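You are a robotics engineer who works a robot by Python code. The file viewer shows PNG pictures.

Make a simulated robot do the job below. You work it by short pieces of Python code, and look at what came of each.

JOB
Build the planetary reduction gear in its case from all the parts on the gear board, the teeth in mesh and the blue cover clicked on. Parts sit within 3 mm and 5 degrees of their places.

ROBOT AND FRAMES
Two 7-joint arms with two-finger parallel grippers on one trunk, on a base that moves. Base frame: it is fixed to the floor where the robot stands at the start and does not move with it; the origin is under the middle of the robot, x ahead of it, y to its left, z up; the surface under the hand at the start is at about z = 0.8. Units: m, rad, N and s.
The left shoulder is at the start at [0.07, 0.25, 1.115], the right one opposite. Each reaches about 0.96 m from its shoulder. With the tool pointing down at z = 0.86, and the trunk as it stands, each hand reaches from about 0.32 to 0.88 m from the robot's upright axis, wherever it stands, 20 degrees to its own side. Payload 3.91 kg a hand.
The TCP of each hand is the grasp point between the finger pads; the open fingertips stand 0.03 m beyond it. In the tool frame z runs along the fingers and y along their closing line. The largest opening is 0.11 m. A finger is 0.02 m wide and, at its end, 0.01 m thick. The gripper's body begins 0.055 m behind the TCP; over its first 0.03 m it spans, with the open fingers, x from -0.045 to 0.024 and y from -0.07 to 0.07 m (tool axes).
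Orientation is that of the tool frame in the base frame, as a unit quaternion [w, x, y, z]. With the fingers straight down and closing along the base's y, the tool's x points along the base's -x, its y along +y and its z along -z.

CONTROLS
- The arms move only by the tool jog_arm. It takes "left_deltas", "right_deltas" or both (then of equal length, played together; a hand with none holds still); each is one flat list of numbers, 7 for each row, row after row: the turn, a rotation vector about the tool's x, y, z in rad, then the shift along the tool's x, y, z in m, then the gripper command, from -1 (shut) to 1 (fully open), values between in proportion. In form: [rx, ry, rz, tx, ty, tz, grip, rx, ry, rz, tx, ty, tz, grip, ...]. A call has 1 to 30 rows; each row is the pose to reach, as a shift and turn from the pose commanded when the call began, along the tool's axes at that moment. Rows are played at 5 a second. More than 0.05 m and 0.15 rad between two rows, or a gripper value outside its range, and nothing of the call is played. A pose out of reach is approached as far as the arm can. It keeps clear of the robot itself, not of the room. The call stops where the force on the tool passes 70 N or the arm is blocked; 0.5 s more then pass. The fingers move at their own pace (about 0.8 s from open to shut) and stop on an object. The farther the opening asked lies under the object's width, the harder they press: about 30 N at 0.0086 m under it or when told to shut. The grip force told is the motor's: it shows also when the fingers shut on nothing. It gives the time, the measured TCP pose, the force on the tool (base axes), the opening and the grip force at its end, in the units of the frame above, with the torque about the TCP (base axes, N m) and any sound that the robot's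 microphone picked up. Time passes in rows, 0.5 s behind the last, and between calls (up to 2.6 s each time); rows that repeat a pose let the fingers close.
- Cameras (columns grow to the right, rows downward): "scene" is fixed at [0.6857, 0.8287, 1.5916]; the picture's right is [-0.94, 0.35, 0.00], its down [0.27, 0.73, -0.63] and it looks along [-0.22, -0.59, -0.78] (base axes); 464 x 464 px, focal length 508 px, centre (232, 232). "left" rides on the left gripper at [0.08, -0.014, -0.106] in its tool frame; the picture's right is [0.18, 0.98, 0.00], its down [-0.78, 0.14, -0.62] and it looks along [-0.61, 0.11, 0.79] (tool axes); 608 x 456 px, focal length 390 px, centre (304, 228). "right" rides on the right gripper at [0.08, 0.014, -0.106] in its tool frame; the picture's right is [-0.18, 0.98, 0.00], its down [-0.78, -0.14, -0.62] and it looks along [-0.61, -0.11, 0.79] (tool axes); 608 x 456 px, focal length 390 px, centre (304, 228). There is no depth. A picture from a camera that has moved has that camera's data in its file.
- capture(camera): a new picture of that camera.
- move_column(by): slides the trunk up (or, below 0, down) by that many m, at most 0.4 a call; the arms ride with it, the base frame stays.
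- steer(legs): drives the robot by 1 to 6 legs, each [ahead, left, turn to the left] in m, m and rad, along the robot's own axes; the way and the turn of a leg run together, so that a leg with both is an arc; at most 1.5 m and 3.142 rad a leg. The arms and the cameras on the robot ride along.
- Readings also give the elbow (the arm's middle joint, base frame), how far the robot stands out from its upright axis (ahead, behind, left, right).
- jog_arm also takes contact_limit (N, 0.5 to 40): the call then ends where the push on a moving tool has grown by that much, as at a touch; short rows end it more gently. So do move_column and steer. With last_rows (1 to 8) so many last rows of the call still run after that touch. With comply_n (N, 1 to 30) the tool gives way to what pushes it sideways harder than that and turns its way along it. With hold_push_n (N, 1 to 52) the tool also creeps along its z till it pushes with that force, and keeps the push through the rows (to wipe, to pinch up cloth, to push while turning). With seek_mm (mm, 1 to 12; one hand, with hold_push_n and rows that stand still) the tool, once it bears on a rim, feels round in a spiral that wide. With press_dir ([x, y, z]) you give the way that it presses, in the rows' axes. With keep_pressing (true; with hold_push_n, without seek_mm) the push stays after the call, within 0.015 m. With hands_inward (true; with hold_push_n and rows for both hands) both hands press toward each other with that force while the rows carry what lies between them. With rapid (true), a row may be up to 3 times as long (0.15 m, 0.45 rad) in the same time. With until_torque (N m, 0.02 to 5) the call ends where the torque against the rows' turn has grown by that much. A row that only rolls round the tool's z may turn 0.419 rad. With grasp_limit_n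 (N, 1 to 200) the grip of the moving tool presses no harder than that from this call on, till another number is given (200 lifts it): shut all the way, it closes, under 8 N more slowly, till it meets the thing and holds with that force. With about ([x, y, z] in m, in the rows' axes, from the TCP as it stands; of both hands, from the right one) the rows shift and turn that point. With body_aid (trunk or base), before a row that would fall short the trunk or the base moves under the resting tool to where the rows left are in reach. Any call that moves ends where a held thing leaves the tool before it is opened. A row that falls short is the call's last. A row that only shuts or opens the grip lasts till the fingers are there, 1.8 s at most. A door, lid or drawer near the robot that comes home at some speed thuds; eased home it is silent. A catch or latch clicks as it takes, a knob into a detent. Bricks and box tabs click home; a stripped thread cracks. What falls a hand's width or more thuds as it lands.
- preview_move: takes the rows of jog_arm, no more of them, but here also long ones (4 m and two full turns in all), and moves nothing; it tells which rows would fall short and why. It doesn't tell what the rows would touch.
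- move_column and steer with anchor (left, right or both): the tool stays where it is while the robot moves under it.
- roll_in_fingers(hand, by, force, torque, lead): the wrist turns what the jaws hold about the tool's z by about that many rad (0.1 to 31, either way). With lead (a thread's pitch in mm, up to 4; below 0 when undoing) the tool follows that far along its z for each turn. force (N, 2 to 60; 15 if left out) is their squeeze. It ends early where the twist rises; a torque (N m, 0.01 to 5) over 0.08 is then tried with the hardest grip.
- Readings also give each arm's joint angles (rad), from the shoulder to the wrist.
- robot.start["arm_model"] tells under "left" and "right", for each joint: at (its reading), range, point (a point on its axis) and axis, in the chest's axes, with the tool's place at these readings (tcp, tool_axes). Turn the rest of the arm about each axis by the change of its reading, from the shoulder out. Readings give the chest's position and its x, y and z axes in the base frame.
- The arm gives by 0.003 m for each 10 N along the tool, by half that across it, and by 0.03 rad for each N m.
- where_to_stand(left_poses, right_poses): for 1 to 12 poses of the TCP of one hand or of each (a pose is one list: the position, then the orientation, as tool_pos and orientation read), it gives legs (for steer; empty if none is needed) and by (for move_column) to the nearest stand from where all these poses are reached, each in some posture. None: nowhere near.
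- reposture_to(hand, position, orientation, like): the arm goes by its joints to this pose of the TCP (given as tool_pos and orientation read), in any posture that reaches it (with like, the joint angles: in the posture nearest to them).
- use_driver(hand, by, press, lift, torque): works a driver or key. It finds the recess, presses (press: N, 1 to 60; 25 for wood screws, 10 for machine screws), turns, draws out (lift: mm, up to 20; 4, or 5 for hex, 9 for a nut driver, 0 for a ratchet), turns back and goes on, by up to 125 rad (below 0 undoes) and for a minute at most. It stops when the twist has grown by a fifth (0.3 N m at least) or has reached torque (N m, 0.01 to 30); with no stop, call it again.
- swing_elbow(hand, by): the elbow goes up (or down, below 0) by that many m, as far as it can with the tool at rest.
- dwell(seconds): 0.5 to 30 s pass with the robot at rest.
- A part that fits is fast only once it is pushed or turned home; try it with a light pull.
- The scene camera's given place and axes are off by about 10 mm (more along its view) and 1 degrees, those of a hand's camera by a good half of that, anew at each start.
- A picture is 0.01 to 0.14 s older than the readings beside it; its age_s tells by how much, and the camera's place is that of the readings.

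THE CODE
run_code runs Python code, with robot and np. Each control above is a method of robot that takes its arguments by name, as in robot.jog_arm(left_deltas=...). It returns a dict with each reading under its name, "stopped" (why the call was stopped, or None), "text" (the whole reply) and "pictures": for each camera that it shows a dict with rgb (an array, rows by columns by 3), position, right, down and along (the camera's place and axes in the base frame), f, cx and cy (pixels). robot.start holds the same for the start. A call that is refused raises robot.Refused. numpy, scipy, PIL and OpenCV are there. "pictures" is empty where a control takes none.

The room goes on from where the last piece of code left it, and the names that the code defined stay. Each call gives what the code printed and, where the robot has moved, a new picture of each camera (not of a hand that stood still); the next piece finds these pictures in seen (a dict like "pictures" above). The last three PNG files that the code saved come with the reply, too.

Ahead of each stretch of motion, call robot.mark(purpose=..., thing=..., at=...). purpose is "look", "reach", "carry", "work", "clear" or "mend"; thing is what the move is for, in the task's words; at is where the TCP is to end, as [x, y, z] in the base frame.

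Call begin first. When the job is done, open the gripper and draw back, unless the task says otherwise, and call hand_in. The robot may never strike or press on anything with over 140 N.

Request:
begin()

```text
The code runs in /workdir/runs/start0.
clock: 0.0
left_tool_pos: [0.3848, 0.4422, 1.1576]
left_orientation: [-0.001, 0.0, 1.0, 0.0]
left_wrist_force: [0.2, -0.5, 0.8]
left_moment: [0.01, 0.01, 0.02]
left_grip_width: 0.1102
left_grip_force: 0.0
left_joint angles: [0.152, 1.951, 0.286, 2.056, 2.119, -1.758, 0.565]
left_elbow: [0.0621, 0.6184, 1.2708]
right_tool_pos: [0.577, 0.0349, 1.1244]
right_orientation: [-0.001, -0.001, 1.0, 0.0]
right_wrist_force: [-0.1, 0.2, 0.2]
right_moment: [0.0, -0.01, 0.0]
right_grip_width: 0.1101
right_grip_force: 0.2
right_joint angles: [1.709, 0.152, -1.223, 1.415, -1.487, 1.951, -1.838]
right_elbow: [0.4639, -0.291, 1.1771]
trunk travel left (down, up): [-0.55, 0.39]
robot x, y, heading: [-0.0045, -0.0027, -0.002]
stands out: [0.625, 0.29, 0.706, 0.367]
chest position: [0.0037, 0.0025, 1.1145]
chest axes: [[1.0, 0.0, -0.0032], [0.0, 1.0, -0.0017], [0.0032, 0.0017, 1.0]]
at 0 s; pictures: scene, right, left
```

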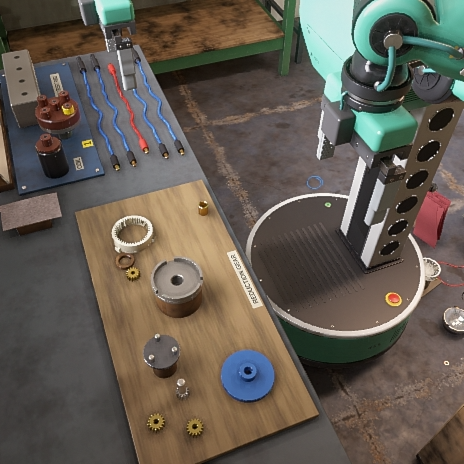

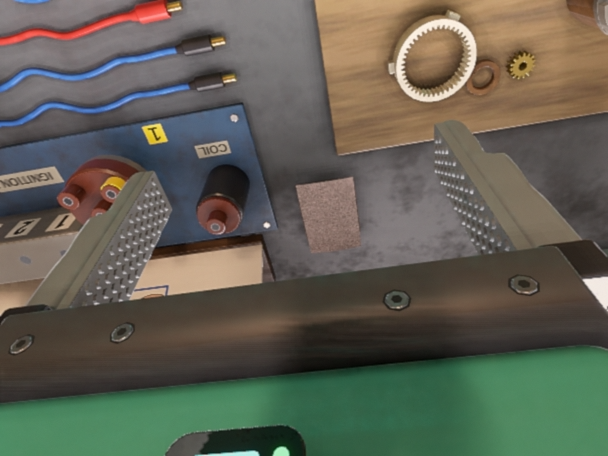

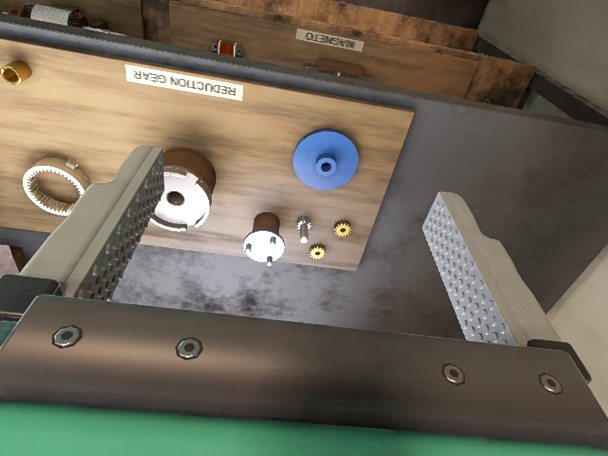

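```python
import numpy as np, cv2, json
from PIL import Image
S=robot.start
print([k for k in S.keys()])
for k,p in S['pictures'].items():
    print(k,{a:(b if a!='rgb' else b.shape) for a,b in p.items()})
def crop(p,box,sc,name):
    im=Image.fromarray(p['rgb'] if isinstance(p,dict) else p).crop(box)
    im=im.resize((int(im.width*sc),int(im.height*sc)),Image.BICUBIC); im.save(name)
P0=S['pictures']
crop(P0['scene'],(60,170,330,464),4,'a.png')
crop(P0['left'],(0,30,430,290),3,'b.png')
crop(P0['right'],(360,0,608,130),5,'c.png')
print(S['arm_model'])
```

```text
['stopped', 'text', 'clock', 'left_tool_pos', 'left_orientation', 'left_wrist_force', 'left_moment', 'left_grip_width', 'left_grip_force', 'left_joint angles', 'left_elbow', 'right_tool_pos', 'right_orientation', 'right_wrist_force', 'right_moment', 'right_grip_width', 'right_grip_force', 'right_joint angles', 'right_elbow', 'trunk travel left (down, up)', 'robot x, y, heading', 'stands out', 'chest position', 'chest axes', 'pictures', 'arm_model']
scene {'position': array([0.6857, 0.8287, 1.5916]), 'right': array([-0.9364,  0.351 ,  0.    ]), 'down': array([ 0.2724,  0.7268, -0.6305]), 'along': array([-0.2213, -0.5904, -0.7762]), 'f': 508.5, 'cx': 232.0, 'cy': 232.0, 'age_s': 0.072, 'rgb': (464, 464, 3)}
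right {'position': array([0.4979, 0.0498, 1.2299]), 'right': array([ 0.18  ,  0.9837, -0.0023]), 'down': array([ 0.7766, -0.1405,  0.6141]), 'along': array([ 0.6038, -0.1123, -0.7893]), 'f': 389.5, 'cx': 304.0, 'cy': 228.0, 'age_s': 0.046, 'rgb': (456, 608, 3)}
left {'position': array([0.3051, 0.4278, 1.2626]), 'right': array([-0.179 ,  0.9838, -0.0023]), 'down': array([0.7768, 0.1428, 0.6134]), 'along': array([ 0.6037,  0.108 , -0.7898]), 'f': 389.5, 'cx': 304.0, 'cy': 228.0, 'age_s': 0.032, 'rgb': (456, 608, 3)}
{'left': {'at': [0.15184, 1.95058, 0.28658, 2.05635, 2.11813, -1.75737, 0.56461], 'range': [[-1.15192, 2.96706], [-0.40143, 2.56563], [-2.56563, 2.56563], [0.03491, 2.51327], [-2.86234, 2.86234], [-2.00713, 2.00713], [-3.00197, 3.00197]], 'point': [[0.0664, 0.1725, 0.0008], [0.0664, 0.2481, 0.001], [0.0595, 0.3594, 0.0451], [0.0616, 0.6172, 0.1563], [0.1672, 0.5703, 0.1889], [0.3758, 0.4378, 0.2364], [0.3761, 0.438, 0.1814]], 'axis': [[0.0, -1.0, -0.0017], [0.988, -0.0003, 0.1545], [0.0573, -0.9281, -0.3679], [0.4169, 0.3571, -0.8359], [-0.8291, 0.5264, -0.1886], [-0.5352, -0.8447, -0.0051], [-0.0054, -0.0026, 1.0]], 'slides': [False, False, False, False, False, False, False], 'tcp': [0.3768, 0.4383, 0.0464], 'tool_axes': [[-1.0, 0.0001, -0.0054], [0.0001, 1.0, 0.0026], [0.0054, 0.0026, -1.0]]}, 'right': {'at': [1.70833, 0.15132, -1.22365, 1.41599, -1.48772, 1.9518, -1.83696], 'range': [[-1.15192, 2.96706], [-0.40143, 2.56563], [-2.56563, 2.56563], [0.03491, 2.51327], [-2.86234, 2.86234], [-2.00713, 2.00713], [-3.00197, 3.00197]], 'point': [[0.0664, -0.1763, 0.0002], [0.0664, -0.2519, 0.0001], [0.1838, -0.2701, 0.0167], [0.4598, -0.2937, 0.0626], [0.5075, -0.1937, 0.1087], [0.5685, 0.0314, 0.2031], [0.5688, 0.0316, 0.1481]], 'axis': [[0.0, -1.0, -0.0017], [0.1402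, 0.0017, -0.9901], [0.9788, -0.1509, 0.1384], [-0.1826, -0.3379, 0.9233], [0.2423, 0.8946, 0.3754], [-0.9647, 0.2632, -0.0046], [0.0054, 0.0024, -1.0]], 'slides': [False, False, False, False, False, False, False], 'tcp': [0.5695, 0.0319, 0.0132], 'tool_axes': [[-1.0, 0.0002, -0.0054], [0.0001, 1.0, 0.0024], [0.0054, 0.0024, -1.0]]}}
at 0 s; pictures: a.png, b.png, c.png
```

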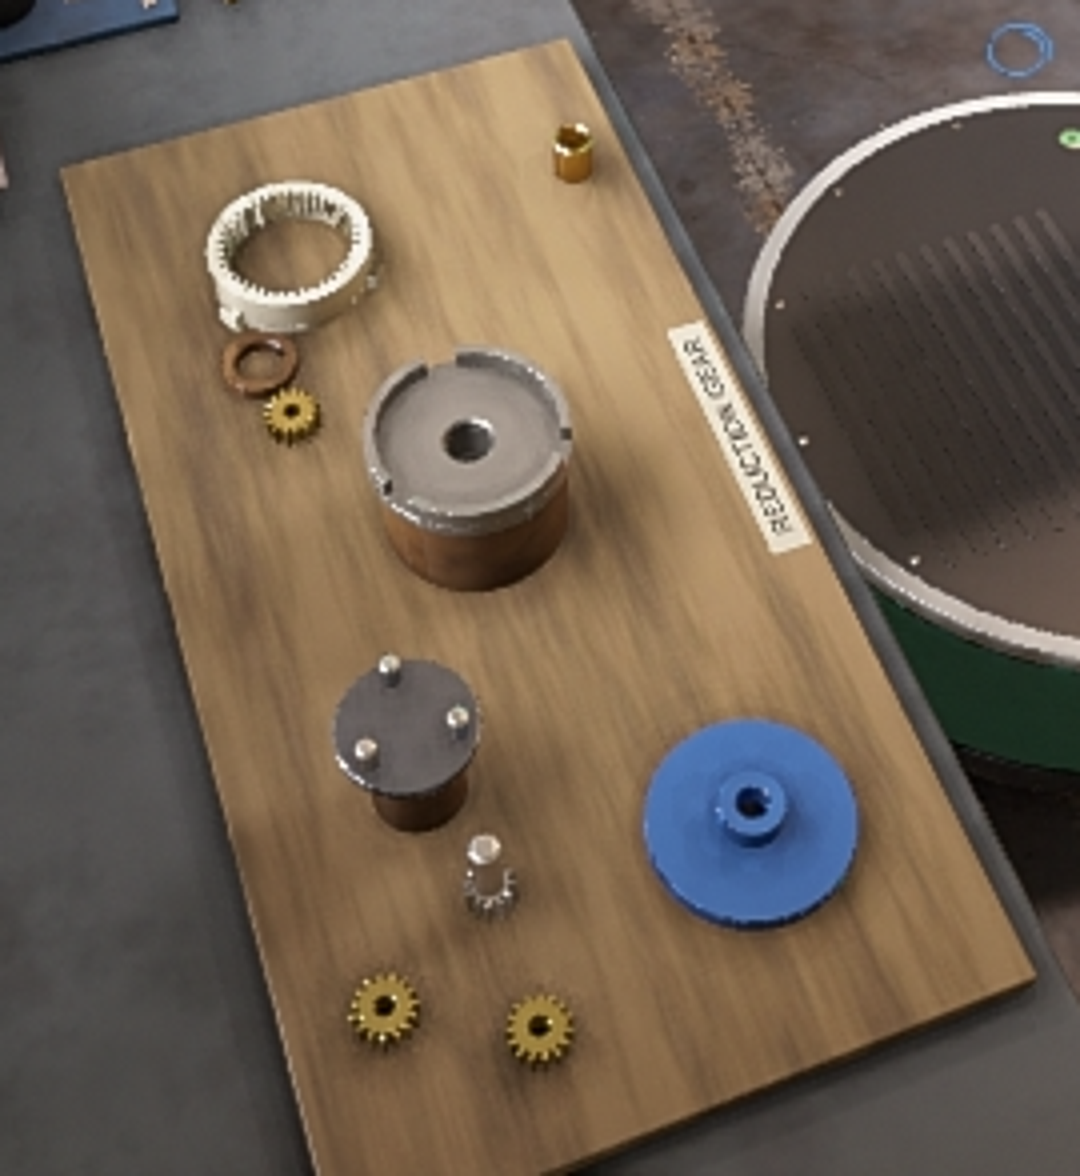

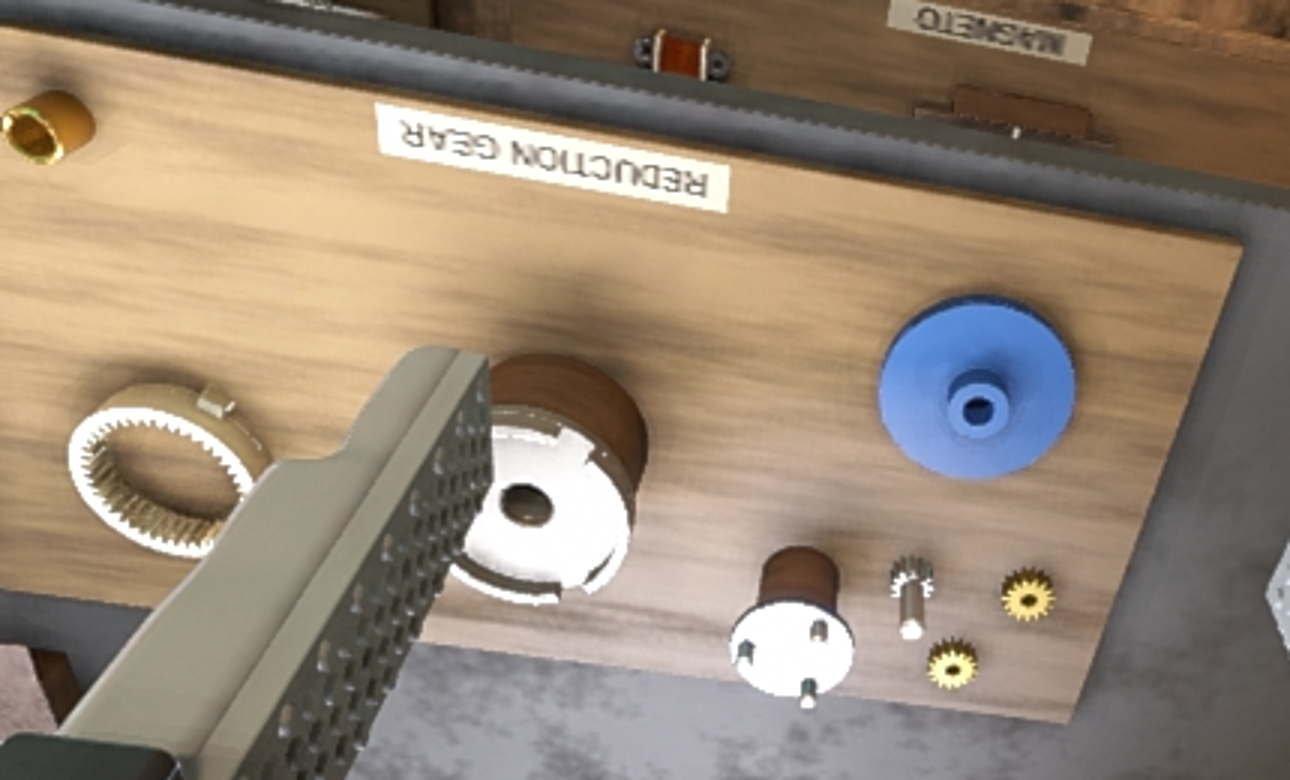

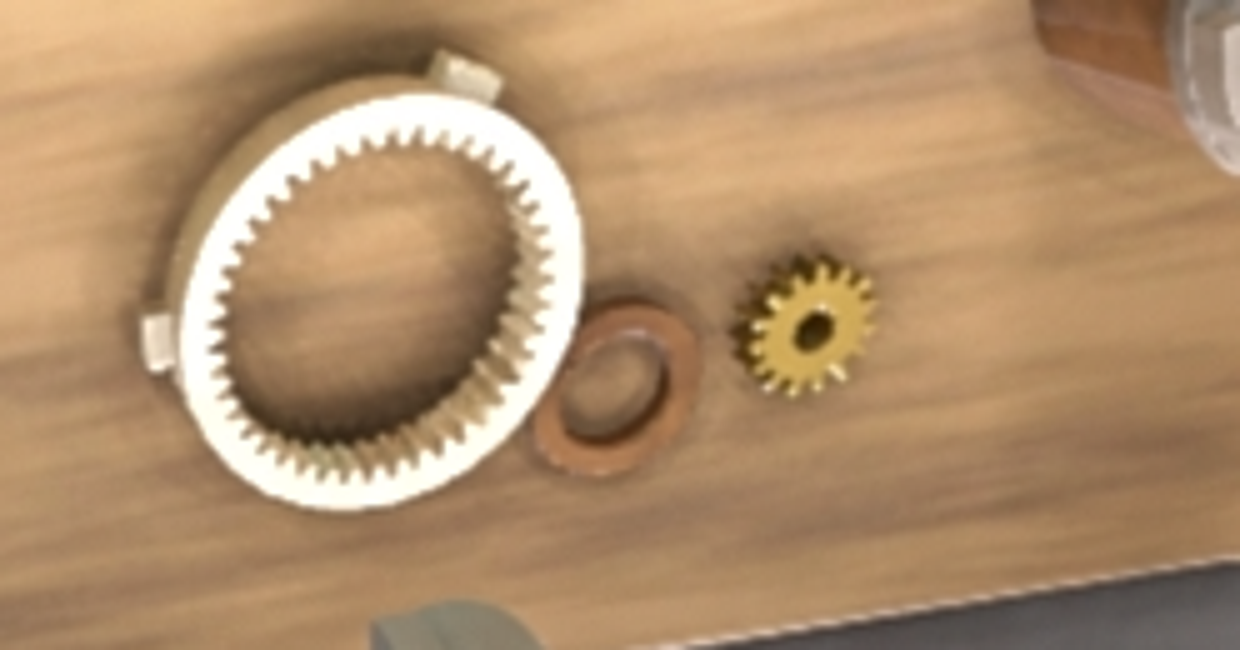

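```python
from scipy.spatial.transform import Rotation as Rot
from scipy.optimize import least_squares
def ray(p,u,v):
    d=np.array(p['along'])+np.array(p['right'])*(u-p['cx'])/p['f']+np.array(p['down'])*(v-p['cy'])/p['f']
    return np.array(p['position']),d/np.linalg.norm(d)
def proj(p,X):
    d=np.asarray(X,float)-np.array(p['position'])
    z=d@np.array(p['along'])
    return np.stack([p['cx']+p['f']*(d@np.array(p['right']))/z,p['cy']+p['f']*(d@np.array(p['down']))/z],-1)
def onz(p,u,v,z):
    o,d=ray(p,u,v); return o+d*(z-o[2])/d[2]
def tri(obs):
    A=np.zeros((3,3));b=np.zeros(3)
    for p,u,v in obs:
        o,d=ray(p,u,v);M=np.eye(3)-np.outer(d,d);A+=M;b+=M@o
    X=np.linalg.solve(A,b)
    return X,[np.round(proj(p,X)-[u,v],1) for p,u,v in obs]
sc=lambda x,y:(P0['scene'],60+x/4,170+y/4)
lf=lambda x,y:(P0['left'],x/3,30+y/3)
rt=lambda x,y:(P0['right'],360+x/5,y/5)
pts={'bush top':[sc(573,137),lf(32,135)],'case hole':[sc(468,440),lf(526,505)],'cover top':[sc(752,802),lf(978,410)],
'sun top':[sc(485,848),lf(911,630)],'pl A':[sc(384,1006),lf(952,669)],'pl B':[sc(540,1026),lf(1028,600)],
'pl C':[sc(292,411),rt(815,330)],'washer':[sc(260,364),rt(617,390)],'ring':[sc(290,243),rt(382,302),lf(165,482)],
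'pin1':[sc(389,663),lf(744,660)],'pin2':[sc(458,715),lf(818,637)],'pin3':[sc(366,747),lf(808,700)],
'c1':[sc(1035,975),lf(1243,243)],'c2':[sc(60,168),(P0['right'],337,154)]}
for k,o in pts.items():
    X,r=tri(o);print(k,np.round(X,4),r)
def avg(cam,n=6):
    ps=[robot.capture(camera=cam)['pictures'][cam] for i in range(n)]
    p=dict(ps[-1]);p['rgb']=np.mean([q['rgb'].astype(float) for q in ps],0).round().astype(np.uint8);return p
r=robot.capture(camera='scene'); print(r['text'])
```

```text
bush top [0.4928 0.1323 0.808 ] [array([-1.8, -3.2]), array([ 7.5, -2. ])]
case hole [0.6034 0.3196 0.8428] [array([-2.4, -3. ]), array([ 4.9, -2.5])]
cover top [0.5433 0.506  0.8049] [array([-3.7, -2.5]), array([ 4.8, -2.8])]
sun top [0.6519 0.4961 0.8295] [array([-3.7, -3.2]), array([ 4.6, -2.6])]
pl A [0.7056 0.5278 0.7916] [array([-3.6, -3.1]), array([ 4. , -2.2])]
pl B [0.6516 0.5567 0.7926] [array([-4. , -3.1]), array([ 4.5, -2.5])]
pl C [0.6628 0.2548 0.7973] [array([3.7, 0.3]), array([-2.5,  7. ])]
washer [0.6708 0.2174 0.7901] [array([3.6, 0.4]), array([-2.1,  6.6])]
ring [0.6385 0.1579 0.8152] [array([ 3.1, -4.2]), array([-3.4, 11.2]), array([ 8.7, -2.7])]
pin1 [0.6655 0.4191 0.8528] [array([-2.7, -2.9]), array([ 4. , -2.3])]
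pin2 [0.6461 0.4508 0.8523] [array([-2.8, -2.7]), array([ 3.9, -2.3])]
pin3 [0.6838 0.4515 0.854 ] [array([-3., -3.]), array([ 4.1, -2.3])]
c1 [0.4597 0.6038 0.7768] [array([-4. , -1.7]), array([ 4.8, -3. ])]
c2 [0.7413 0.0459 0.7769] [array([3.4, 1.2]), array([-1.4,  5.7])]
taken
at 0 s; pictures: none, as the robot has not moved
```

```python
import pickle,copy
R0=np.array([[-1.,0,0],[0,1,0],[0,0,-1]])
def RZ(deg): return Rot.from_euler('z',deg,degrees=True).as_matrix()
def Ry(deg): return RZ(deg)@R0
def q2R(q): return Rot.from_quat([q[1],q[2],q[3],q[0]]).as_matrix()
def R2q(R):
    q=Rot.from_matrix(R).as_quat();return [q[3],q[0],q[1],q[2]]
def meas(r,h='left'): return np.array(r[h+'_tool_pos'],float),q2R(r[h+'_orientation'])
def yawof(R):
    M=R@R0.T;return np.degrees(np.arctan2(M[1,0]-M[0,1],M[0,0]+M[1,1]))
CMD={h:list(meas(S,h))+[1.0] for h in('left','right')}
def g_of(w): return float(np.clip(w/0.11*2-1,-1,1))
def rows_from(h,poses):
    p0,Ra,_=CMD[h];out=[]
    for p,R,g in poses:
        out+=list(Rot.from_matrix(Ra.T@R).as_rotvec())+list(Ra.T@(np.array(p)-p0))+[g]
    return [float(x) for x in out]
print(S['left_tool_pos'],S['left_orientation'])
for nm,p,y in [('bush',(0.49,0.13,0.83),-30),('washer',(0.67,0.217,0.82),-90),('ring',(0.638,0.158,0.83),-45),('case',(0.603,0.32,0.87),-45),('plA',(0.706,0.528,0.82),0),('plA',(0.706,0.528,0.82),60),('plB',(0.652,0.557,0.82),-60),('cover',(0.543,0.506,0.83),0)]:
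    r=robot.preview_move(left_deltas=rows_from('left',[((p[0],p[1],0.95),Ry(y),1),(p,Ry(y),1)]))
    print(nm,r['text'][:400])
```

```text
[0.3848, 0.4422, 1.1576] [-0.001, 0.0, 1.0, 0.0]
bush left hand would fall short: row 2 (row 2: joint 1, 2 at its end (1 is at the shoulder); short by 0.076 m and 0.0 rad; another posture of the arm reaches the last pose; with body_aid the robot looks for a place from which the rows are in reach)
washer left hand would fall short: row 1, 2 (row 1: joint 1, 2 at its end (1 is at the shoulder); short by 0.011 m and 0.035 rad; another posture of the arm reaches the last pose; with body_aid the robot looks for a place from which the rows are in reach)
ring left hand would fall short: row 1, 2 (row 1: joint 1, 2 at its end (1 is at the shoulder); short by 0.032 m and 0.052 rad; another posture of the arm reaches the last pose; with body_aid the robot looks for a place from which the rows are in reach)
case every row is in reach
plA left hand would fall short: row 2 (row 2: joint 1, 2 at its end (1 is at the shoulder); short by 0.038 m and 0.0 rad; another posture of the arm reaches the last pose; with body_aid the robot looks for a place from which the rows are in reach)
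plA left hand would fall short: row 2 (row 2: joint 1, 2 at its end (1 is at the shoulder); short by 0.038 m and 0.0 rad; another posture of the arm reaches the last pose; with body_aid the robot looks for a place from which the rows are in reach)
plB every row is in reach
cover every row is in reach
at 0 s; pictures: scene
```

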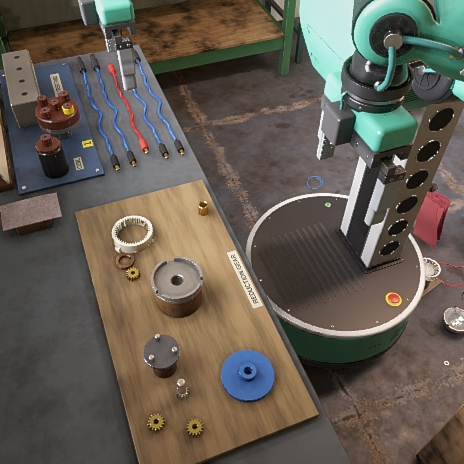

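```python
AM=S['arm_model']
def fk(h,q,chest=np.array([0.0037,0.0025,1.1145])):
    m=AM[h];R=np.eye(3);t=np.zeros(3);pts=[]
    for i in range(7):
        a=np.array(m['axis'][i]);a/=np.linalg.norm(a);p=np.array(m['point'][i])
        pts.append(R@p+t+chest)
        Ri=Rot.from_rotvec(a*(q[i]-m['at'][i])).as_matrix()
        t=R@(p-Ri@p)+t;R=R@Ri
    return R@np.array(m['tcp'])+t+chest,R@np.array(m['tool_axes']).T,pts
def ik(h,p,R,q0,chest=np.array([0.0037,0.0025,1.1145]),w=0.02):
    rg=np.array(AM[h]['range']);mid=rg.mean(1);hw=(rg[:,1]-rg[:,0])/2
    def f(q):
        P,Q,_=fk(h,q,chest)
        return np.r_[(P-p)*100,Rot.from_matrix(Q@R.T).as_rotvec()*20,w*((q-mid)/hw)**4*5]
    s=least_squares(f,np.clip(q0,rg[:,0]+1e-3,rg[:,1]-1e-3),bounds=(rg[:,0],rg[:,1]))
    P,Q,pts=fk(h,s.x,chest)
    return s.x,np.linalg.norm(P-p),np.linalg.norm(Rot.from_matrix(Q@R.T).as_rotvec()),pts[3],np.min(np.minimum(s.x-rg[:,0],rg[:,1]-s.x))
print(fk('left',S['left_joint angles'])[:2],fk('right',S['right_joint angles'])[:2])
T=[('bush',(0.49,0.13,0.83),-30),('washer',(0.67,0.217,0.82),-90),('ring',(0.638,0.158,0.83),-45),('case',(0.603,0.32,0.87),-45),('caseHi',(0.603,0.32,1.0),-45),('plA',(0.706,0.528,0.82),0),('plB',(0.652,0.557,0.82),0),('cover',(0.543,0.506,0.83),0)]
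for nm,p,y in T:
    for q0 in ([1.3,0.5,1.0,1.3,-1.6,1.6,0],[1.3,0.5,-1.0,1.3,1.6,-1.6,0],[1.3,0.5,1.0,1.3,1.6,-1.6,0],S['left_joint angles']):
        q,e,er,el,mg=ik('left',np.array(p),Ry(y),np.array(q0,float))
        print(nm,np.round(q,2),round(e,4),round(er,3),np.round(el,2),round(mg,2))
print(robot.where_to_stand(left_poses=[list(p)+R2q(Ry(y)) for _,p,y in T])['text'])
print(robot.where_to_stand(left_poses=[list(p)+R2q(Ry(y)) for _,p,y in T[3:]],right_poses=[list(p)+R2q(Ry(30)) for _,p,y in T[:5]])['text'])
```

```text
(array([0.38034234, 0.440872  , 1.16091973]), array([[-1.00000570e+00, -6.96593638e-04,  4.15589297e-03],
       [-7.00450802e-04,  1.00000014e+00,  2.45343219e-03],
       [-4.15786889e-03,  2.44998210e-03, -1.00000631e+00]])) (array([0.57355414, 0.03418465, 1.12831614]), array([[-9.99999929e-01,  2.83993556e-04,  5.40358316e-03],
       [ 3.94017157e-04,  9.99993797e-01,  4.25287228e-03],
       [-5.40242048e-03,  4.25386678e-03, -9.99993817e-01]]))
bush [ 0.27  0.11 -0.33  2.11 -2.86  2.01  3.  ] 0.0376 0.329 [0.2  0.29 0.74] 0.0
bush [ 1.49  0.66 -1.75  2.01  1.42 -1.39  0.84] 0.0 0.0 [0.4  0.48 1.09] 0.5
bush [ 1.49  0.66 -1.75  2.01  1.42 -1.39  0.84] 0.0 0.0 [0.4  0.48 1.09] 0.5
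bush [-1.15  2.57  0.81  2.08  1.66 -0.87  0.82] 0.0242 0.088 [0.39 0.46 1.24] 0.0
washer [ 1.47  0.62 -1.7   1.42 -1.62  1.38  2.38] 0.0 0.0 [0.41 0.47 1.08] 0.62
washer [ 1.45  0.62 -1.67  1.42  1.5  -1.4  -0.76] 0.0 0.0 [0.4  0.47 1.08] 0.61
washer [ 1.45  0.62 -1.67  1.42  1.5  -1.4  -0.76] 0.0 0.0 [0.4  0.47 1.08] 0.61
washer [-1.15  2.57  0.69  1.63  1.95 -0.8  -0.79] 0.0435 0.151 [0.39 0.46 1.24] 0.0
ring [ 0.82  0.31 -0.64  1.53 -2.4   2.01  3.  ] 0.0042 0.032 [0.36 0.36 0.87] 0.0
ring [ 1.49  0.57 -1.7   1.53  1.51 -1.4   0.19] 0.0 0.0 [0.42 0.45 1.09] 0.61
ring [ 1.49  0.57 -1.7   1.53  1.51 -1.4   0.19] 0.0 0.0 [0.42 0.45 1.09] 0.61
ring [-1.15  2.57  0.77  1.75  1.86 -0.81  0.16] 0.0507 0.177 [0.39 0.46 1.24] 0.0
case [ 0.89  0.76 -0.73  1.69 -2.03  1.93  3.  ] 0.0 0.0 [0.31 0.52 0.94] 0.0
case [ 1.55  0.93 -1.69  1.69  1.54 -1.44 -0.02] 0.0 0.0 [0.32 0.56 1.11] 0.57
case [ 1.55  0.93 -1.69  1.69  1.54 -1.44 -0.02] 0.0 0.0 [0.32 0.56 1.11] 0.57
case [-1.06  2.42  0.65  1.69  1.94 -1.   -0.1 ] 0.0 0.0 [0.35 0.5  1.25] 0.09
caseHi [ 1.22  0.82 -0.87  1.67 -1.78  2.01  3.  ] 0.0085 0.071 [0.34 0.53 1.03] 0.0
caseHi [ 1.88  0.92 -1.81  1.69  1.76 -1.56 -0.04] 0.0 0.0 [0.32 0.56 1.19] 0.45
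caseHi [ 1.88  0.92 -1.81  1.69  1.76 -1.56 -0.04] 0.0 0.0 [0.32 0.56 1.19] 0.45
caseHi [-0.89  2.36  0.78  1.69  2.03 -1.27 -0.14] 0.0 0.0 [0.31 0.52 1.29] 0.2
plA [ 1.77  0.02  2.57  0.97  0.17  0.86 -3.  ] 0.0219 0.59 [0.46 0.27 1.18] 0.0
plA [ 1.39  0.87 -1.55  0.96  1.54 -1.41  0.09] 0.0 0.0 [0.34 0.54 1.07] 0.59
plA [ 1.39  0.87 -1.55  0.96  1.54 -1.41  0.09] 0.0 0.0 [0.34 0.54 1.07] 0.59
plA [ 1.39  0.87 -1.55  0.96  1.54 -1.41  0.09] 0.0 0.0 [0.34 0.54 1.07] 0.59
plB [ 1.42  1.03 -1.63  1.17 -1.57  1.37 -3.  ] 0.0007 0.007 [0.29 0.58 1.08] 0.0
plB [ 1.37  1.03 -1.54  1.16  1.54 -1.4   0.13] 0.0 0.0 [0.29 0.58 1.07] 0.61
plB [ 1.37  1.03 -1.54  1.16  1.54 -1.4   0.13] 0.0 0.0 [0.29 0.58 1.07] 0.61
plB [ 1.37  1.03 -1.54  1.16  1.54 -1.4   0.13] 0.0 0.0 [0.29 0.58 1.07] 0.61
cover [ 1.38  1.28 -1.59  1.67 -1.64  1.38 -2.74] 0.0 0.0 [0.2  0.63 1.09] 0.26
cover [ 1.31  1.28 -1.5   1.67  1.48 -1.4   0.4 ] 0.0 0.0 [0.2  0.63 1.08] 0.61
cover [ 1.31  1.28 -1.5   1.67  1.48 -1.4   0.4 ] 0.0 0.0 [0.2  0.63 1.08] 0.61
cover [ 1.31  1.28 -1.5   1.67  1.48 -1.4   0.4 ] 0.0 0.0 [0.2  0.63 1.08] 0.61
legs: [[0.075, 0.075, 0.0]]
by: 0.0
legs: [[0.075, 0.15, 0.0]]
by: 0.0
at 0 s; pictures: scene
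```

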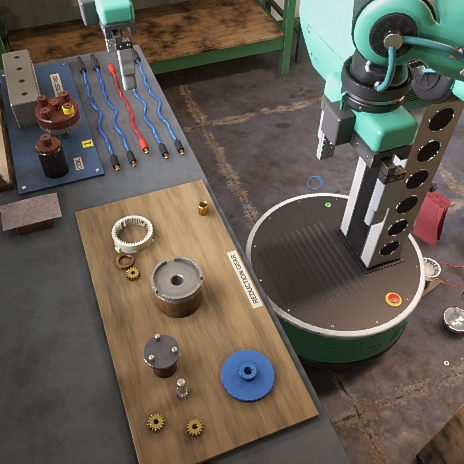

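```python
pA=np.array([0.475,0.31,1.0]);RA=Ry(-5)
qA,e,er,el,mg=ik('left',pA,RA,np.array([1.6,1.0,-1.7,1.7,1.6,-1.5,0.5]));print(qA.round(2),e,el,mg)
q0=np.array(S['left_joint angles'])
for s in np.linspace(0,1,9):
    P,Q,pts=fk('left',q0+(qA-q0)*s);print(P.round(3),Q[:,2].round(2),pts[3].round(2))
```

```text
[ 1.94  1.13 -1.79  2.11  1.76 -1.59  0.88] 9.241244955372652e-07 [0.24850526 0.60313349 1.1805668 ] 0.40535014099428945
[0.38  0.441 1.161] [ 0.  0. -1.] [0.07 0.62 1.27]
[0.377 0.465 1.128] [ 0.02 -0.09 -1.  ] [0.05 0.63 1.23]
[0.382 0.468 1.092] [ 0.03 -0.17 -0.98] [0.05 0.65 1.18]
[0.396 0.454 1.058] [ 0.02 -0.24 -0.97] [0.07 0.65 1.14]
[0.415 0.426 1.032] [ 0.01 -0.28 -0.96] [0.1  0.65 1.12]
[0.435 0.39  1.014] [-0.01 -0.28 -0.96] [0.14 0.64 1.11]
[0.452 0.354 1.004] [-0.03 -0.23 -0.97] [0.18 0.63 1.11]
[0.465 0.325 0.999] [-0.03 -0.13 -0.99] [0.22 0.62 1.14]
[0.475 0.31  1.   ] [ 0. -0. -1.] [0.25 0.6  1.18]
at 0 s; pictures: none, as the robot has not moved
```

```python
LOG=[]
def short(r,h='left'):
    p,R=meas(r,h)
    print('t',r['clock'],'stop:',r['stopped'],'pos',p.round(4),'yaw %.1f'%yawof(R),'tilt',R[:2,2].round(3),'F',r[h+'_wrist_force'],'M',r[h+'_moment'],'w',r[h+'_grip_width'],'gf',r[h+'_grip_force'])
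    for l in r['text'].split('\n'):
        if not any(l.startswith(k) for k in('left_','right_','clock','trunk','robot x','stands','chest')): print('   |',l)
VIEWS={}
def snap(name,cam='left',n=4):
    p=avg(cam,n);VIEWS[name]=p;Image.fromarray(p['rgb']).save('v_%s.bmp'%name);return p
robot.mark(purpose='reach',thing='brass bush',at=[0.49,0.13,0.83])
r=robot.reposture_to(hand='left',position=list(pA),orientation=R2q(RA),like=[float(x) for x in qA])
print(r['text']);CMD['left']=[pA.copy(),RA.copy(),1.0]
p=snap('a1');print({k:v for k,v in p.items() if k!='rgb'})
crop(p,(0,0,608,330),2.4,'a.png')
```

```text
clock: 2.3
left_tool_pos: [0.3823, 0.4651, 1.118]
left_orientation: [0.005, -0.052, 0.997, -0.052]
left_wrist_force: [2.0, -1.0, -1.3]
left_moment: [0.1, 0.14, -0.03]
left_grip_width: 0.1102
left_grip_force: 0.0
left_joint angles: [0.429, 1.789, -0.002, 2.07, 2.046, -1.775, 0.628]
left_elbow: [0.0561, 0.6416, 1.2022]
right_tool_pos: [0.5776, 0.035, 1.1233]
right_orientation: [-0.001, 0.0, 1.0, 0.0]
right_wrist_force: [1.0, -1.1, 0.1]
right_moment: [0.01, -0.01, -0.05]
right_grip_width: 0.1101
right_grip_force: 0.0
right_joint angles: [1.71, 0.152, -1.222, 1.424, -1.485, 1.955, -1.829]
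right_elbow: [0.463, -0.2954, 1.1773]
the left forearm leant on something, up to 42 N
trunk travel left (down, up): [-0.55, 0.39]
robot x, y, heading: [-0.0043, -0.003, -0.004]
stands out: [0.626, 0.29, 0.721, 0.368]
chest position: [0.0069, 0.0002, 1.1146]
chest axes: [[1.0, -0.0018, -0.0064], [0.0018, 1.0, -0.0012], [0.0064, 0.0011, 1.0]]
hardest press of base, trunk or arm so far: 39 N
stops so far: 1
stopped (left hand): the arm was blocked (forearm on something outside); the commanded pose is now the measured one
{'position': array([0.3039, 0.4543, 1.2248]), 'right': array([-0.276 ,  0.9558, -0.1013]), 'down': array([0.747 , 0.2797, 0.603 ]), 'along': array([ 0.6047,  0.0908, -0.7912]), 'f': 389.5, 'cx': 304.0, 'cy': 228.0, 'age_s': 0.028}
at 2 s; hardest press of base, trunk or arm so far: 39 N; pictures: scene, left, a.png
```

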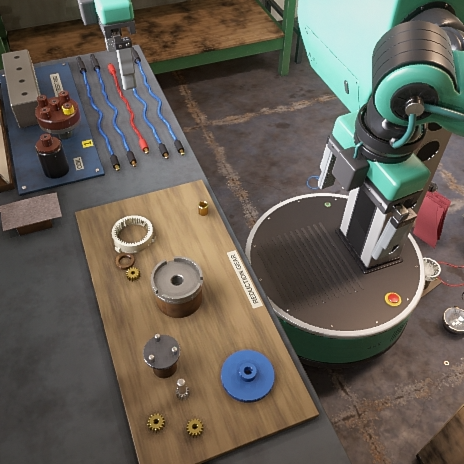

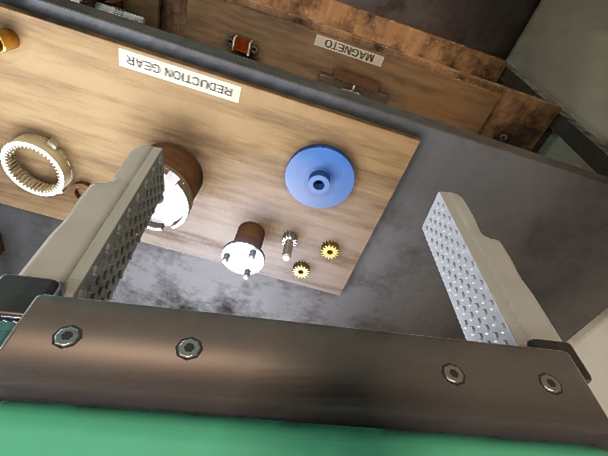

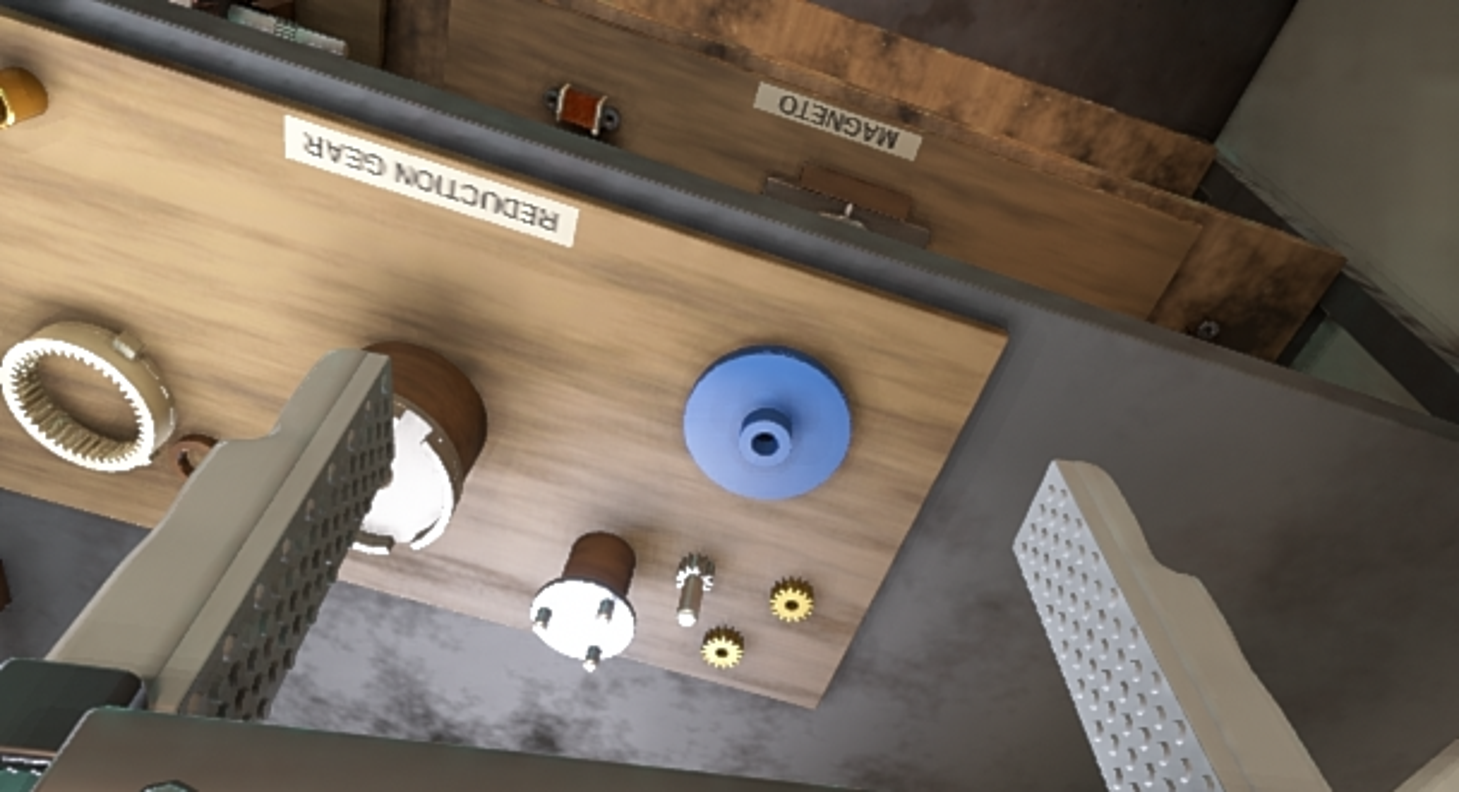

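```python
CMD['left']=list(meas(r))+[1.0]
print(robot.capture(camera='scene')['text'])
T=[('bush',(0.49,0.13,0.82),-30),('washer',(0.67,0.217,0.82),-90),('ring',(0.638,0.158,0.82),-45),('case',(0.603,0.32,0.87),-45),('caseHi',(0.603,0.32,1.0),-45),('carrier',(0.665,0.44,0.87),0),('plA',(0.706,0.528,0.82),0),('plB',(0.652,0.557,0.82),0),('cover',(0.543,0.506,0.83),0),('coverHi',(0.543,0.506,0.95),0)]
for dz in(-0.1,-0.15,-0.2,-0.25):
    print(dz)
    for nm,p,y in T:
        q,e,er,el,mg=ik('left',np.array(p),Ry(y),np.array([-0.6,2.2,0.6,1.8,2.0,-1.3,0.2]),chest=np.array([0.0037,0.0025,1.1145+dz]))
        print('  ',nm,np.round(q,2),round(e,4),round(er,3),np.round(el,2),round(mg,2))
```

```text
taken
-0.1
   bush [-1.12  2.57  1.02  2.04  1.79 -1.15  0.79] 0.0 0.0 [0.39 0.45 1.16] 0.0
   washer [-1.15  2.57  0.91  1.53  1.97 -1.13 -0.81] 0.0124 0.054 [0.39 0.46 1.15] 0.0
   ring [-1.15  2.57  0.97  1.67  1.9  -1.1   0.14] 0.0229 0.098 [0.39 0.45 1.15] 0.0
   case [-0.93  2.37  0.74  1.7   2.   -1.21 -0.13] 0.0 0.0 [0.32 0.52 1.18] 0.19
   caseHi [-0.8   2.37  0.88  1.6   2.09 -1.48 -0.17] 0.0 0.0 [0.29 0.52 1.21] 0.2
   carrier [-0.98  2.36  0.66  1.35  2.1  -1.25  0.29] 0.0 0.0 [0.32 0.52 1.17] 0.17
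   plA [-1.15  2.41  0.6   1.01  2.23 -1.22 -0.01] 0.0 0.0 [0.35 0.51 1.13] 0.0
   plB [-1.01  2.28  0.49  1.2   2.18 -1.17  0.02] 0.0 0.0 [0.31 0.55 1.14] 0.14
   cover [-0.68  2.09  0.35  1.7   1.95 -1.15  0.32] 0.0 0.0 [0.21 0.59 1.16] 0.47
   coverHi [-0.51  2.09  0.44  1.65  2.02 -1.42  0.29] 0.0 0.0 [0.19 0.59 1.19] 0.47
-0.15
   bush [-1.03  2.56  1.05  2.04  1.91 -1.21  0.74] 0.0 0.0 [0.37 0.46 1.14] 0.01
   washer [-1.15  2.57  1.02  1.48  1.96 -1.3  -0.82] 0.004 0.018 [0.39 0.45 1.1 ] 0.0
   ring [-1.15  2.57  1.08  1.63  1.92 -1.25  0.14] 0.0142 0.064 [0.39 0.45 1.1 ] 0.0
   case [-0.87  2.36  0.8   1.67  2.04 -1.31 -0.14] 0.0 0.0 [0.3  0.52 1.15] 0.2
   caseHi [-0.76  2.39  0.93  1.53  2.13 -1.58 -0.19] 0.0 0.0 [0.29 0.51 1.18] 0.18
   carrier [-0.93  2.35  0.71  1.33  2.1  -1.35  0.28] 0.0 0.0 [0.31 0.53 1.13] 0.21
   plA [-1.09  2.4   0.64  1.    2.2  -1.32  0.  ] 0.0 0.0 [0.34 0.51 1.09] 0.06
   plB [-0.94  2.27  0.54  1.2   2.15 -1.27  0.03] 0.0 0.0 [0.29 0.55 1.11] 0.21
   cover [-0.6   2.08  0.39  1.69  1.97 -1.27  0.31] 0.0 0.0 [0.2  0.6  1.12] 0.49
   coverHi [-0.46  2.12  0.46  1.6   2.06 -1.51  0.26] 0.0 0.0 [0.18 0.59 1.15] 0.44
-0.2
   bush [-0.96  2.54  1.1   2.01  1.99 -1.29  0.71] 0.0 0.0 [0.35 0.46 1.1 ] 0.02
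   washer [-1.14  2.57  1.13  1.43  1.96 -1.44 -0.82] 0.0 0.0 [0.39 0.45 1.05] 0.0
   ring [-1.15  2.57  1.2   1.58  1.92 -1.4   0.13] 0.0094 0.044 [0.39 0.45 1.05] 0.0
   case [-0.83  2.36  0.85  1.63  2.07 -1.42 -0.16] 0.0 0.0 [0.3  0.52 1.11] 0.2
   caseHi [-0.73  2.42  0.97  1.45  2.16 -1.67 -0.22] 0.0 0.0 [0.28 0.5  1.14] 0.15
   carrier [-0.88  2.36  0.76  1.28  2.1  -1.46  0.27] 0.0 0.0 [0.31 0.52 1.09] 0.21
   plA [-1.04  2.4   0.69  0.97  2.17 -1.42  0.  ] 0.0 0.0 [0.34 0.51 1.06] 0.11
   plB [-0.89  2.27  0.58  1.17  2.13 -1.38  0.03] 0.0 0.0 [0.29 0.55 1.07] 0.26
   cover [-0.53  2.09  0.42  1.67  2.   -1.38  0.29] 0.0 0.0 [0.19 0.59 1.08] 0.48
   coverHi [-0.42  2.17  0.49  1.53  2.11 -1.59  0.24] 0.0 0.0 [0.18 0.58 1.12] 0.4
-0.25
   bush [-0.9   2.53  1.16  1.97  2.08 -1.38  0.67] 0.0 0.0 [0.34 0.46 1.07] 0.03
   washer [-1.12  2.57  1.21  1.39  1.96 -1.55 -0.83] 0.0 0.0 [0.38 0.45 1.01] 0.0
   ring [-1.15  2.57  1.32  1.54  1.92 -1.53  0.13] 0.0082 0.039 [0.39 0.45 1.  ] 0.0
   case [-0.78  2.37  0.9   1.58  2.11 -1.52 -0.18] 0.0 0.0 [0.29 0.52 1.07] 0.19
   caseHi [-0.7   2.46  1.01  1.34  2.19 -1.77 -0.25] 0.0 0.0 [0.28 0.49 1.11] 0.11
   carrier [-0.85  2.38  0.81  1.22  2.11 -1.56  0.26] 0.0 0.0 [0.3  0.52 1.05] 0.19
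   plA [-1.    2.41  0.74  0.91  2.15 -1.52 -0.01] 0.0 0.0 [0.34 0.51 1.02] 0.15
   plB [-0.85  2.28  0.63  1.12  2.13 -1.48  0.02] 0.0 0.0 [0.28 0.55 1.03] 0.28
   cover [-0.47  2.11  0.45  1.62  2.05 -1.47  0.27] 0.0 0.0 [0.18 0.59 1.05] 0.46
   coverHi [-0.39  2.22  0.52  1.45  2.16 -1.68  0.2 ] 0.0 0.0 [0.18 0.56 1.09] 0.33
at 2 s; hardest press of base, trunk or arm so far: 39 N; pictures: none, as the robot has not moved
```

```python
for off in([0.07,-0.10,0],[0.07,-0.10,-0.12],[0.06,-0.08,0]):
  ch=np.array([0.0037,0.0025,1.1145])+off
  for q0 in([-0.6,2.2,0.6,1.8,2.0,-1.3,0.2],[1.5,0.9,-1.7,1.7,1.5,-1.44,0]):
    print(off,q0[0])
    for nm,p,y in T:
        q,e,er,el,mg=ik('left',np.array(p),Ry(y),np.array(q0),chest=ch)
        print('  ',nm,np.round(q,2),round(e,4),np.round(el,2),round(mg,2))
```

```text
[0.07, -0.1, 0] -0.6
   bush [-1.07  2.43  0.61  2.26  1.49 -0.87  0.87] 0.0 [0.42 0.4  1.25] 0.08
   washer [-1.14  2.46  0.61  1.68  1.91 -0.9  -0.86] 0.0 [0.43 0.39 1.23] 0.01
   ring [-1.15  2.5   0.67  1.81  1.82 -0.9   0.14] 0.0 [0.45 0.38 1.24] 0.0
   case [-0.84  2.2   0.4   1.85  1.88 -0.97 -0.22] 0.0 [0.33 0.47 1.26] 0.31
   caseHi [-0.62  2.14  0.51  1.84  1.97 -1.28 -0.26] 0.0 [0.28 0.48 1.29] 0.43
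   carrier [-0.93  2.2   0.38  1.46  2.08 -1.02  0.14] 0.0 [0.35 0.47 1.25] 0.22
   plA [-1.15  2.43  0.07  1.04  2.72 -0.91 -0.37] 0.0002 [0.43 0.41 1.22] 0.0
   plB [-1.07  2.16  0.3   1.18  2.25 -0.97 -0.2 ] 0.0 [0.35 0.48 1.21] 0.08
   cover [-0.59  1.86  0.09  1.67  1.79 -1.04  0.14] 0.0 [0.22 0.53 1.2 ] 0.56
   coverHi [-0.21  1.88 -0.02  1.7   1.85 -1.3   0.12] 0.0 [0.18 0.53 1.23] 0.68
[0.07, -0.1, 0] 1.5
   bush [ 1.38  0.99 -1.7   2.26  1.31 -1.42  0.77] 0.0 [0.37 0.48 1.07] 0.25
   washer [ 1.42  0.92 -1.64  1.68  1.46 -1.39 -0.8 ] 0.0 [0.4  0.46 1.08] 0.61
   ring [ 1.43  0.87 -1.67  1.8   1.44 -1.39  0.17] 0.0 [0.41 0.44 1.08] 0.61
   case [ 1.48  1.22 -1.61  1.85  1.51 -1.46 -0.16] 0.0 [0.29 0.52 1.1 ] 0.55
   caseHi [ 1.91  1.21 -1.79  1.84  1.71 -1.63 -0.17] 0.0 [0.29 0.52 1.16] 0.38
   carrier [ 1.48  1.2  -1.6   1.45  1.55 -1.46  0.26] 0.0 [0.3  0.52 1.1 ] 0.55
   plA [ 1.35  1.08 -1.51  1.04  1.55 -1.4  -0.04] 0.0 [0.34 0.49 1.07] 0.6
   plB [ 1.29  1.22 -1.47  1.18  1.55 -1.39 -0.05] 0.0 [0.29 0.52 1.08] 0.62
   cover [ 1.01  1.5  -1.23  1.67  1.51 -1.36  0.17] 0.0 [0.18 0.55 1.1 ] 0.64
   coverHi [ 1.43  1.53 -1.37  1.7   1.58 -1.64  0.17] 0.0 [0.18 0.55 1.12] 0.37
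[0.07, -0.1, -0.12] -0.6
   bush [-0.83  2.32  0.74  2.3   1.81 -1.09  0.69] 0.0 [0.36 0.43 1.18] 0.21
   washer [-0.96  2.38  0.72  1.72  1.98 -1.14 -0.89] 0.0 [0.39 0.42 1.16] 0.18
   ring [-0.97  2.42  0.79  1.84  1.94 -1.14  0.08] 0.0 [0.4  0.4  1.16] 0.14
   case [-0.64  2.14  0.5   1.85  1.97 -1.26 -0.26] 0.0 [0.29 0.48 1.17] 0.43
   caseHi [-0.49  2.18  0.61  1.73  2.1  -1.52 -0.31] 0.0 [0.27 0.47 1.2 ] 0.39
   carrier [-0.75  2.16  0.47  1.45  2.05 -1.29  0.16] 0.0 [0.31 0.48 1.15] 0.41
   plA [-0.98  2.23  0.45  1.08  2.21 -1.23 -0.14] 0.0 [0.36 0.46 1.12] 0.17
   plB [-0.83  2.1   0.36  1.22  2.12 -1.23 -0.14] 0.0 [0.31 0.49 1.12] 0.33
   cover [-0.21  1.88 -0.02  1.7   1.85 -1.3   0.12] 0.0 [0.18 0.53 1.11] 0.68
   coverHi [-0.08  2.02  0.01  1.63  2.01 -1.47  0.06] 0.0 [0.17 0.51 1.17] 0.53
[0.07, -0.1, -0.12] 1.5
   bush [ 1.78  1.01 -1.76  2.3   1.65 -1.48  0.76] 0.0 [0.37 0.48 1.04] 0.21
   washer [ 1.73  0.93 -1.76  1.72  1.66 -1.5  -0.8 ] 0.0 [0.39 0.46 1.03] 0.5
   ring [ 1.75  0.88 -1.76  1.84  1.67 -1.48  0.16] 0.0 [0.41 0.45 1.04] 0.52
   case [ 1.88  1.22 -1.78  1.85  1.7  -1.62 -0.16] 0.0 [0.29 0.52 1.04] 0.39
   caseHi [ 2.24  1.13 -1.93  1.73  1.89 -1.78 -0.2 ] 0.0 [0.29 0.5  1.11] 0.23
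   carrier [ 1.84  1.19 -1.78  1.45  1.67 -1.63  0.26] 0.0 [0.3  0.51 1.04] 0.38
   plA [ 1.67  1.11 -1.69  1.08  1.63 -1.56 -0.02] 0.0 [0.34 0.5  1.01] 0.45
   plB [ 1.66  1.25 -1.67  1.22  1.6  -1.57 -0.03] 0.0 [0.28 0.52 1.01] 0.43
   cover [ 1.43  1.53 -1.37  1.7   1.58 -1.64  0.17] 0.0 [0.18 0.55 1.  ] 0.37
   coverHi [ 2.06  1.47 -1.73  1.63  1.64 -1.89  0.17] 0.0 [0.19 0.55 1.02] 0.11
[0.06, -0.08, 0] -0.6
   bush [-1.11  2.47  0.67  2.23  1.51 -0.88  0.89] 0.0 [0.42 0.41 1.25] 0.04
   washer [-1.15  2.51  0.62  1.65  1.94 -0.89 -0.85] 0.0 [0.44 0.4  1.24] 0.0
   ring [-1.15  2.57  0.67  1.77  1.86 -0.88  0.14] 0.0005 [0.45 0.38 1.24] 0.0
   case [-0.88  2.24  0.44  1.84  1.89 -0.97 -0.19] 0.0 [0.34 0.48 1.27] 0.27
   caseHi [-0.68  2.18  0.56  1.83  1.99 -1.27 -0.23] 0.0 [0.29 0.49 1.29] 0.39
   carrier [-0.96  2.24  0.41  1.46  2.09 -1.02  0.18] 0.0 [0.35 0.48 1.25] 0.19
   plA [-1.15  2.48  0.03  1.06  2.78 -0.89 -0.36] 0.0004 [0.43 0.41 1.23] 0.0
   plB [-1.08  2.19  0.32  1.2   2.25 -0.96 -0.16] 0.0 [0.35 0.49 1.21] 0.07
   cover [-0.65  1.92  0.12  1.69  1.83 -1.    0.19] 0.0 [0.23 0.54 1.22] 0.5
   coverHi [-0.3   1.9   0.07  1.72  1.86 -1.29  0.17] 0.0 [0.19 0.55 1.24] 0.66
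[0.06, -0.08, 0] 1.5
   bush [ 1.41  0.93 -1.71  2.23  1.33 -1.41  0.8 ] 0.0 [0.38 0.48 1.07] 0.29
   washer [ 1.43  0.87 -1.65  1.65  1.47 -1.39 -0.78] 0.0 [0.4  0.46 1.08] 0.61
   ring [ 1.44  0.81 -1.68  1.77  1.45 -1.39  0.19] 0.0 [0.42 0.45 1.08] 0.61
   case [ 1.5   1.17 -1.63  1.84  1.51 -1.46 -0.12] 0.0 [0.3  0.53 1.1 ] 0.55
   caseHi [ 1.91  1.16 -1.8   1.83  1.72 -1.62 -0.13] 0.0 [0.3  0.53 1.17] 0.39
   carrier [ 1.49  1.16 -1.61  1.46  1.55 -1.46  0.3 ] 0.0 [0.31 0.53 1.1 ] 0.55
   plA [ 1.36  1.05 -1.52  1.05  1.55 -1.4  -0.  ] 0.0 [0.34 0.51 1.07] 0.6
   plB [ 1.31  1.2  -1.48  1.2   1.54 -1.39 -0.  ] 0.0 [0.29 0.54 1.08] 0.61
   cover [ 1.09  1.47 -1.3   1.69  1.5  -1.37  0.22] 0.0 [0.18 0.57 1.09] 0.63
   coverHi [ 1.54  1.5  -1.48  1.72  1.58 -1.63  0.22] 0.0 [0.18 0.57 1.12] 0.37
at 2 s; hardest press of base, trunk or arm so far: 39 N; pictures: none, as the robot has not moved
```

```python
robot.mark(purpose='mend',thing='room for the left elbow',at=[0.452,0.365,1.118])
r=robot.steer(legs=[[0.07,-0.10,0.0]])
print(r['text'])
for h in('left','right'): CMD[h]=list(meas(r,h))+[1.0]
p=snap('a2');crop(p,(0,0,608,330),2.4,'a.png')
```

```text
clock: 4.1
left_tool_pos: [0.4497, 0.3722, 1.1183]
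left_orientation: [0.005, -0.052, 0.997, -0.049]
left_wrist_force: [-0.8, -0.3, -0.5]
left_moment: [0.0, -0.02, 0.01]
left_grip_width: 0.1102
left_grip_force: 0.1
left_joint angles: [0.415, 1.803, -0.003, 2.07, 2.046, -1.761, 0.625]
left_elbow: [0.1206, 0.5445, 1.2082]
right_tool_pos: [0.645, -0.0592, 1.1238]
right_orientation: [-0.001, -0.001, 1.0, 0.0]
right_wrist_force: [0.2, 1.2, -0.9]
right_moment: [-0.02, 0.01, 0.01]
right_grip_width: 0.1101
right_grip_force: 0.0
right_joint angles: [1.705, 0.152, -1.225, 1.419, -1.489, 1.951, -1.836]
right_elbow: [0.5313, -0.3878, 1.1792]
the left forearm leant on something, up to 38 N
trunk travel left (down, up): [-0.552, 0.388]
robot x, y, heading: [0.0685, -0.0941, -0.005]
stands out: [0.625, 0.29, 0.721, 0.367]
chest position: [0.0724, -0.0918, 1.1165]
chest axes: [[1.0, -0.0007, -0.0029], [0.0007, 1.0, -0.0021], [0.0029, 0.0021, 1.0]]
hardest press of base, trunk or arm so far: 39 N
stops so far: 1
at 4 s; hardest press of base, trunk or arm so far: 39 N; pictures: scene, right, left, a.png
```

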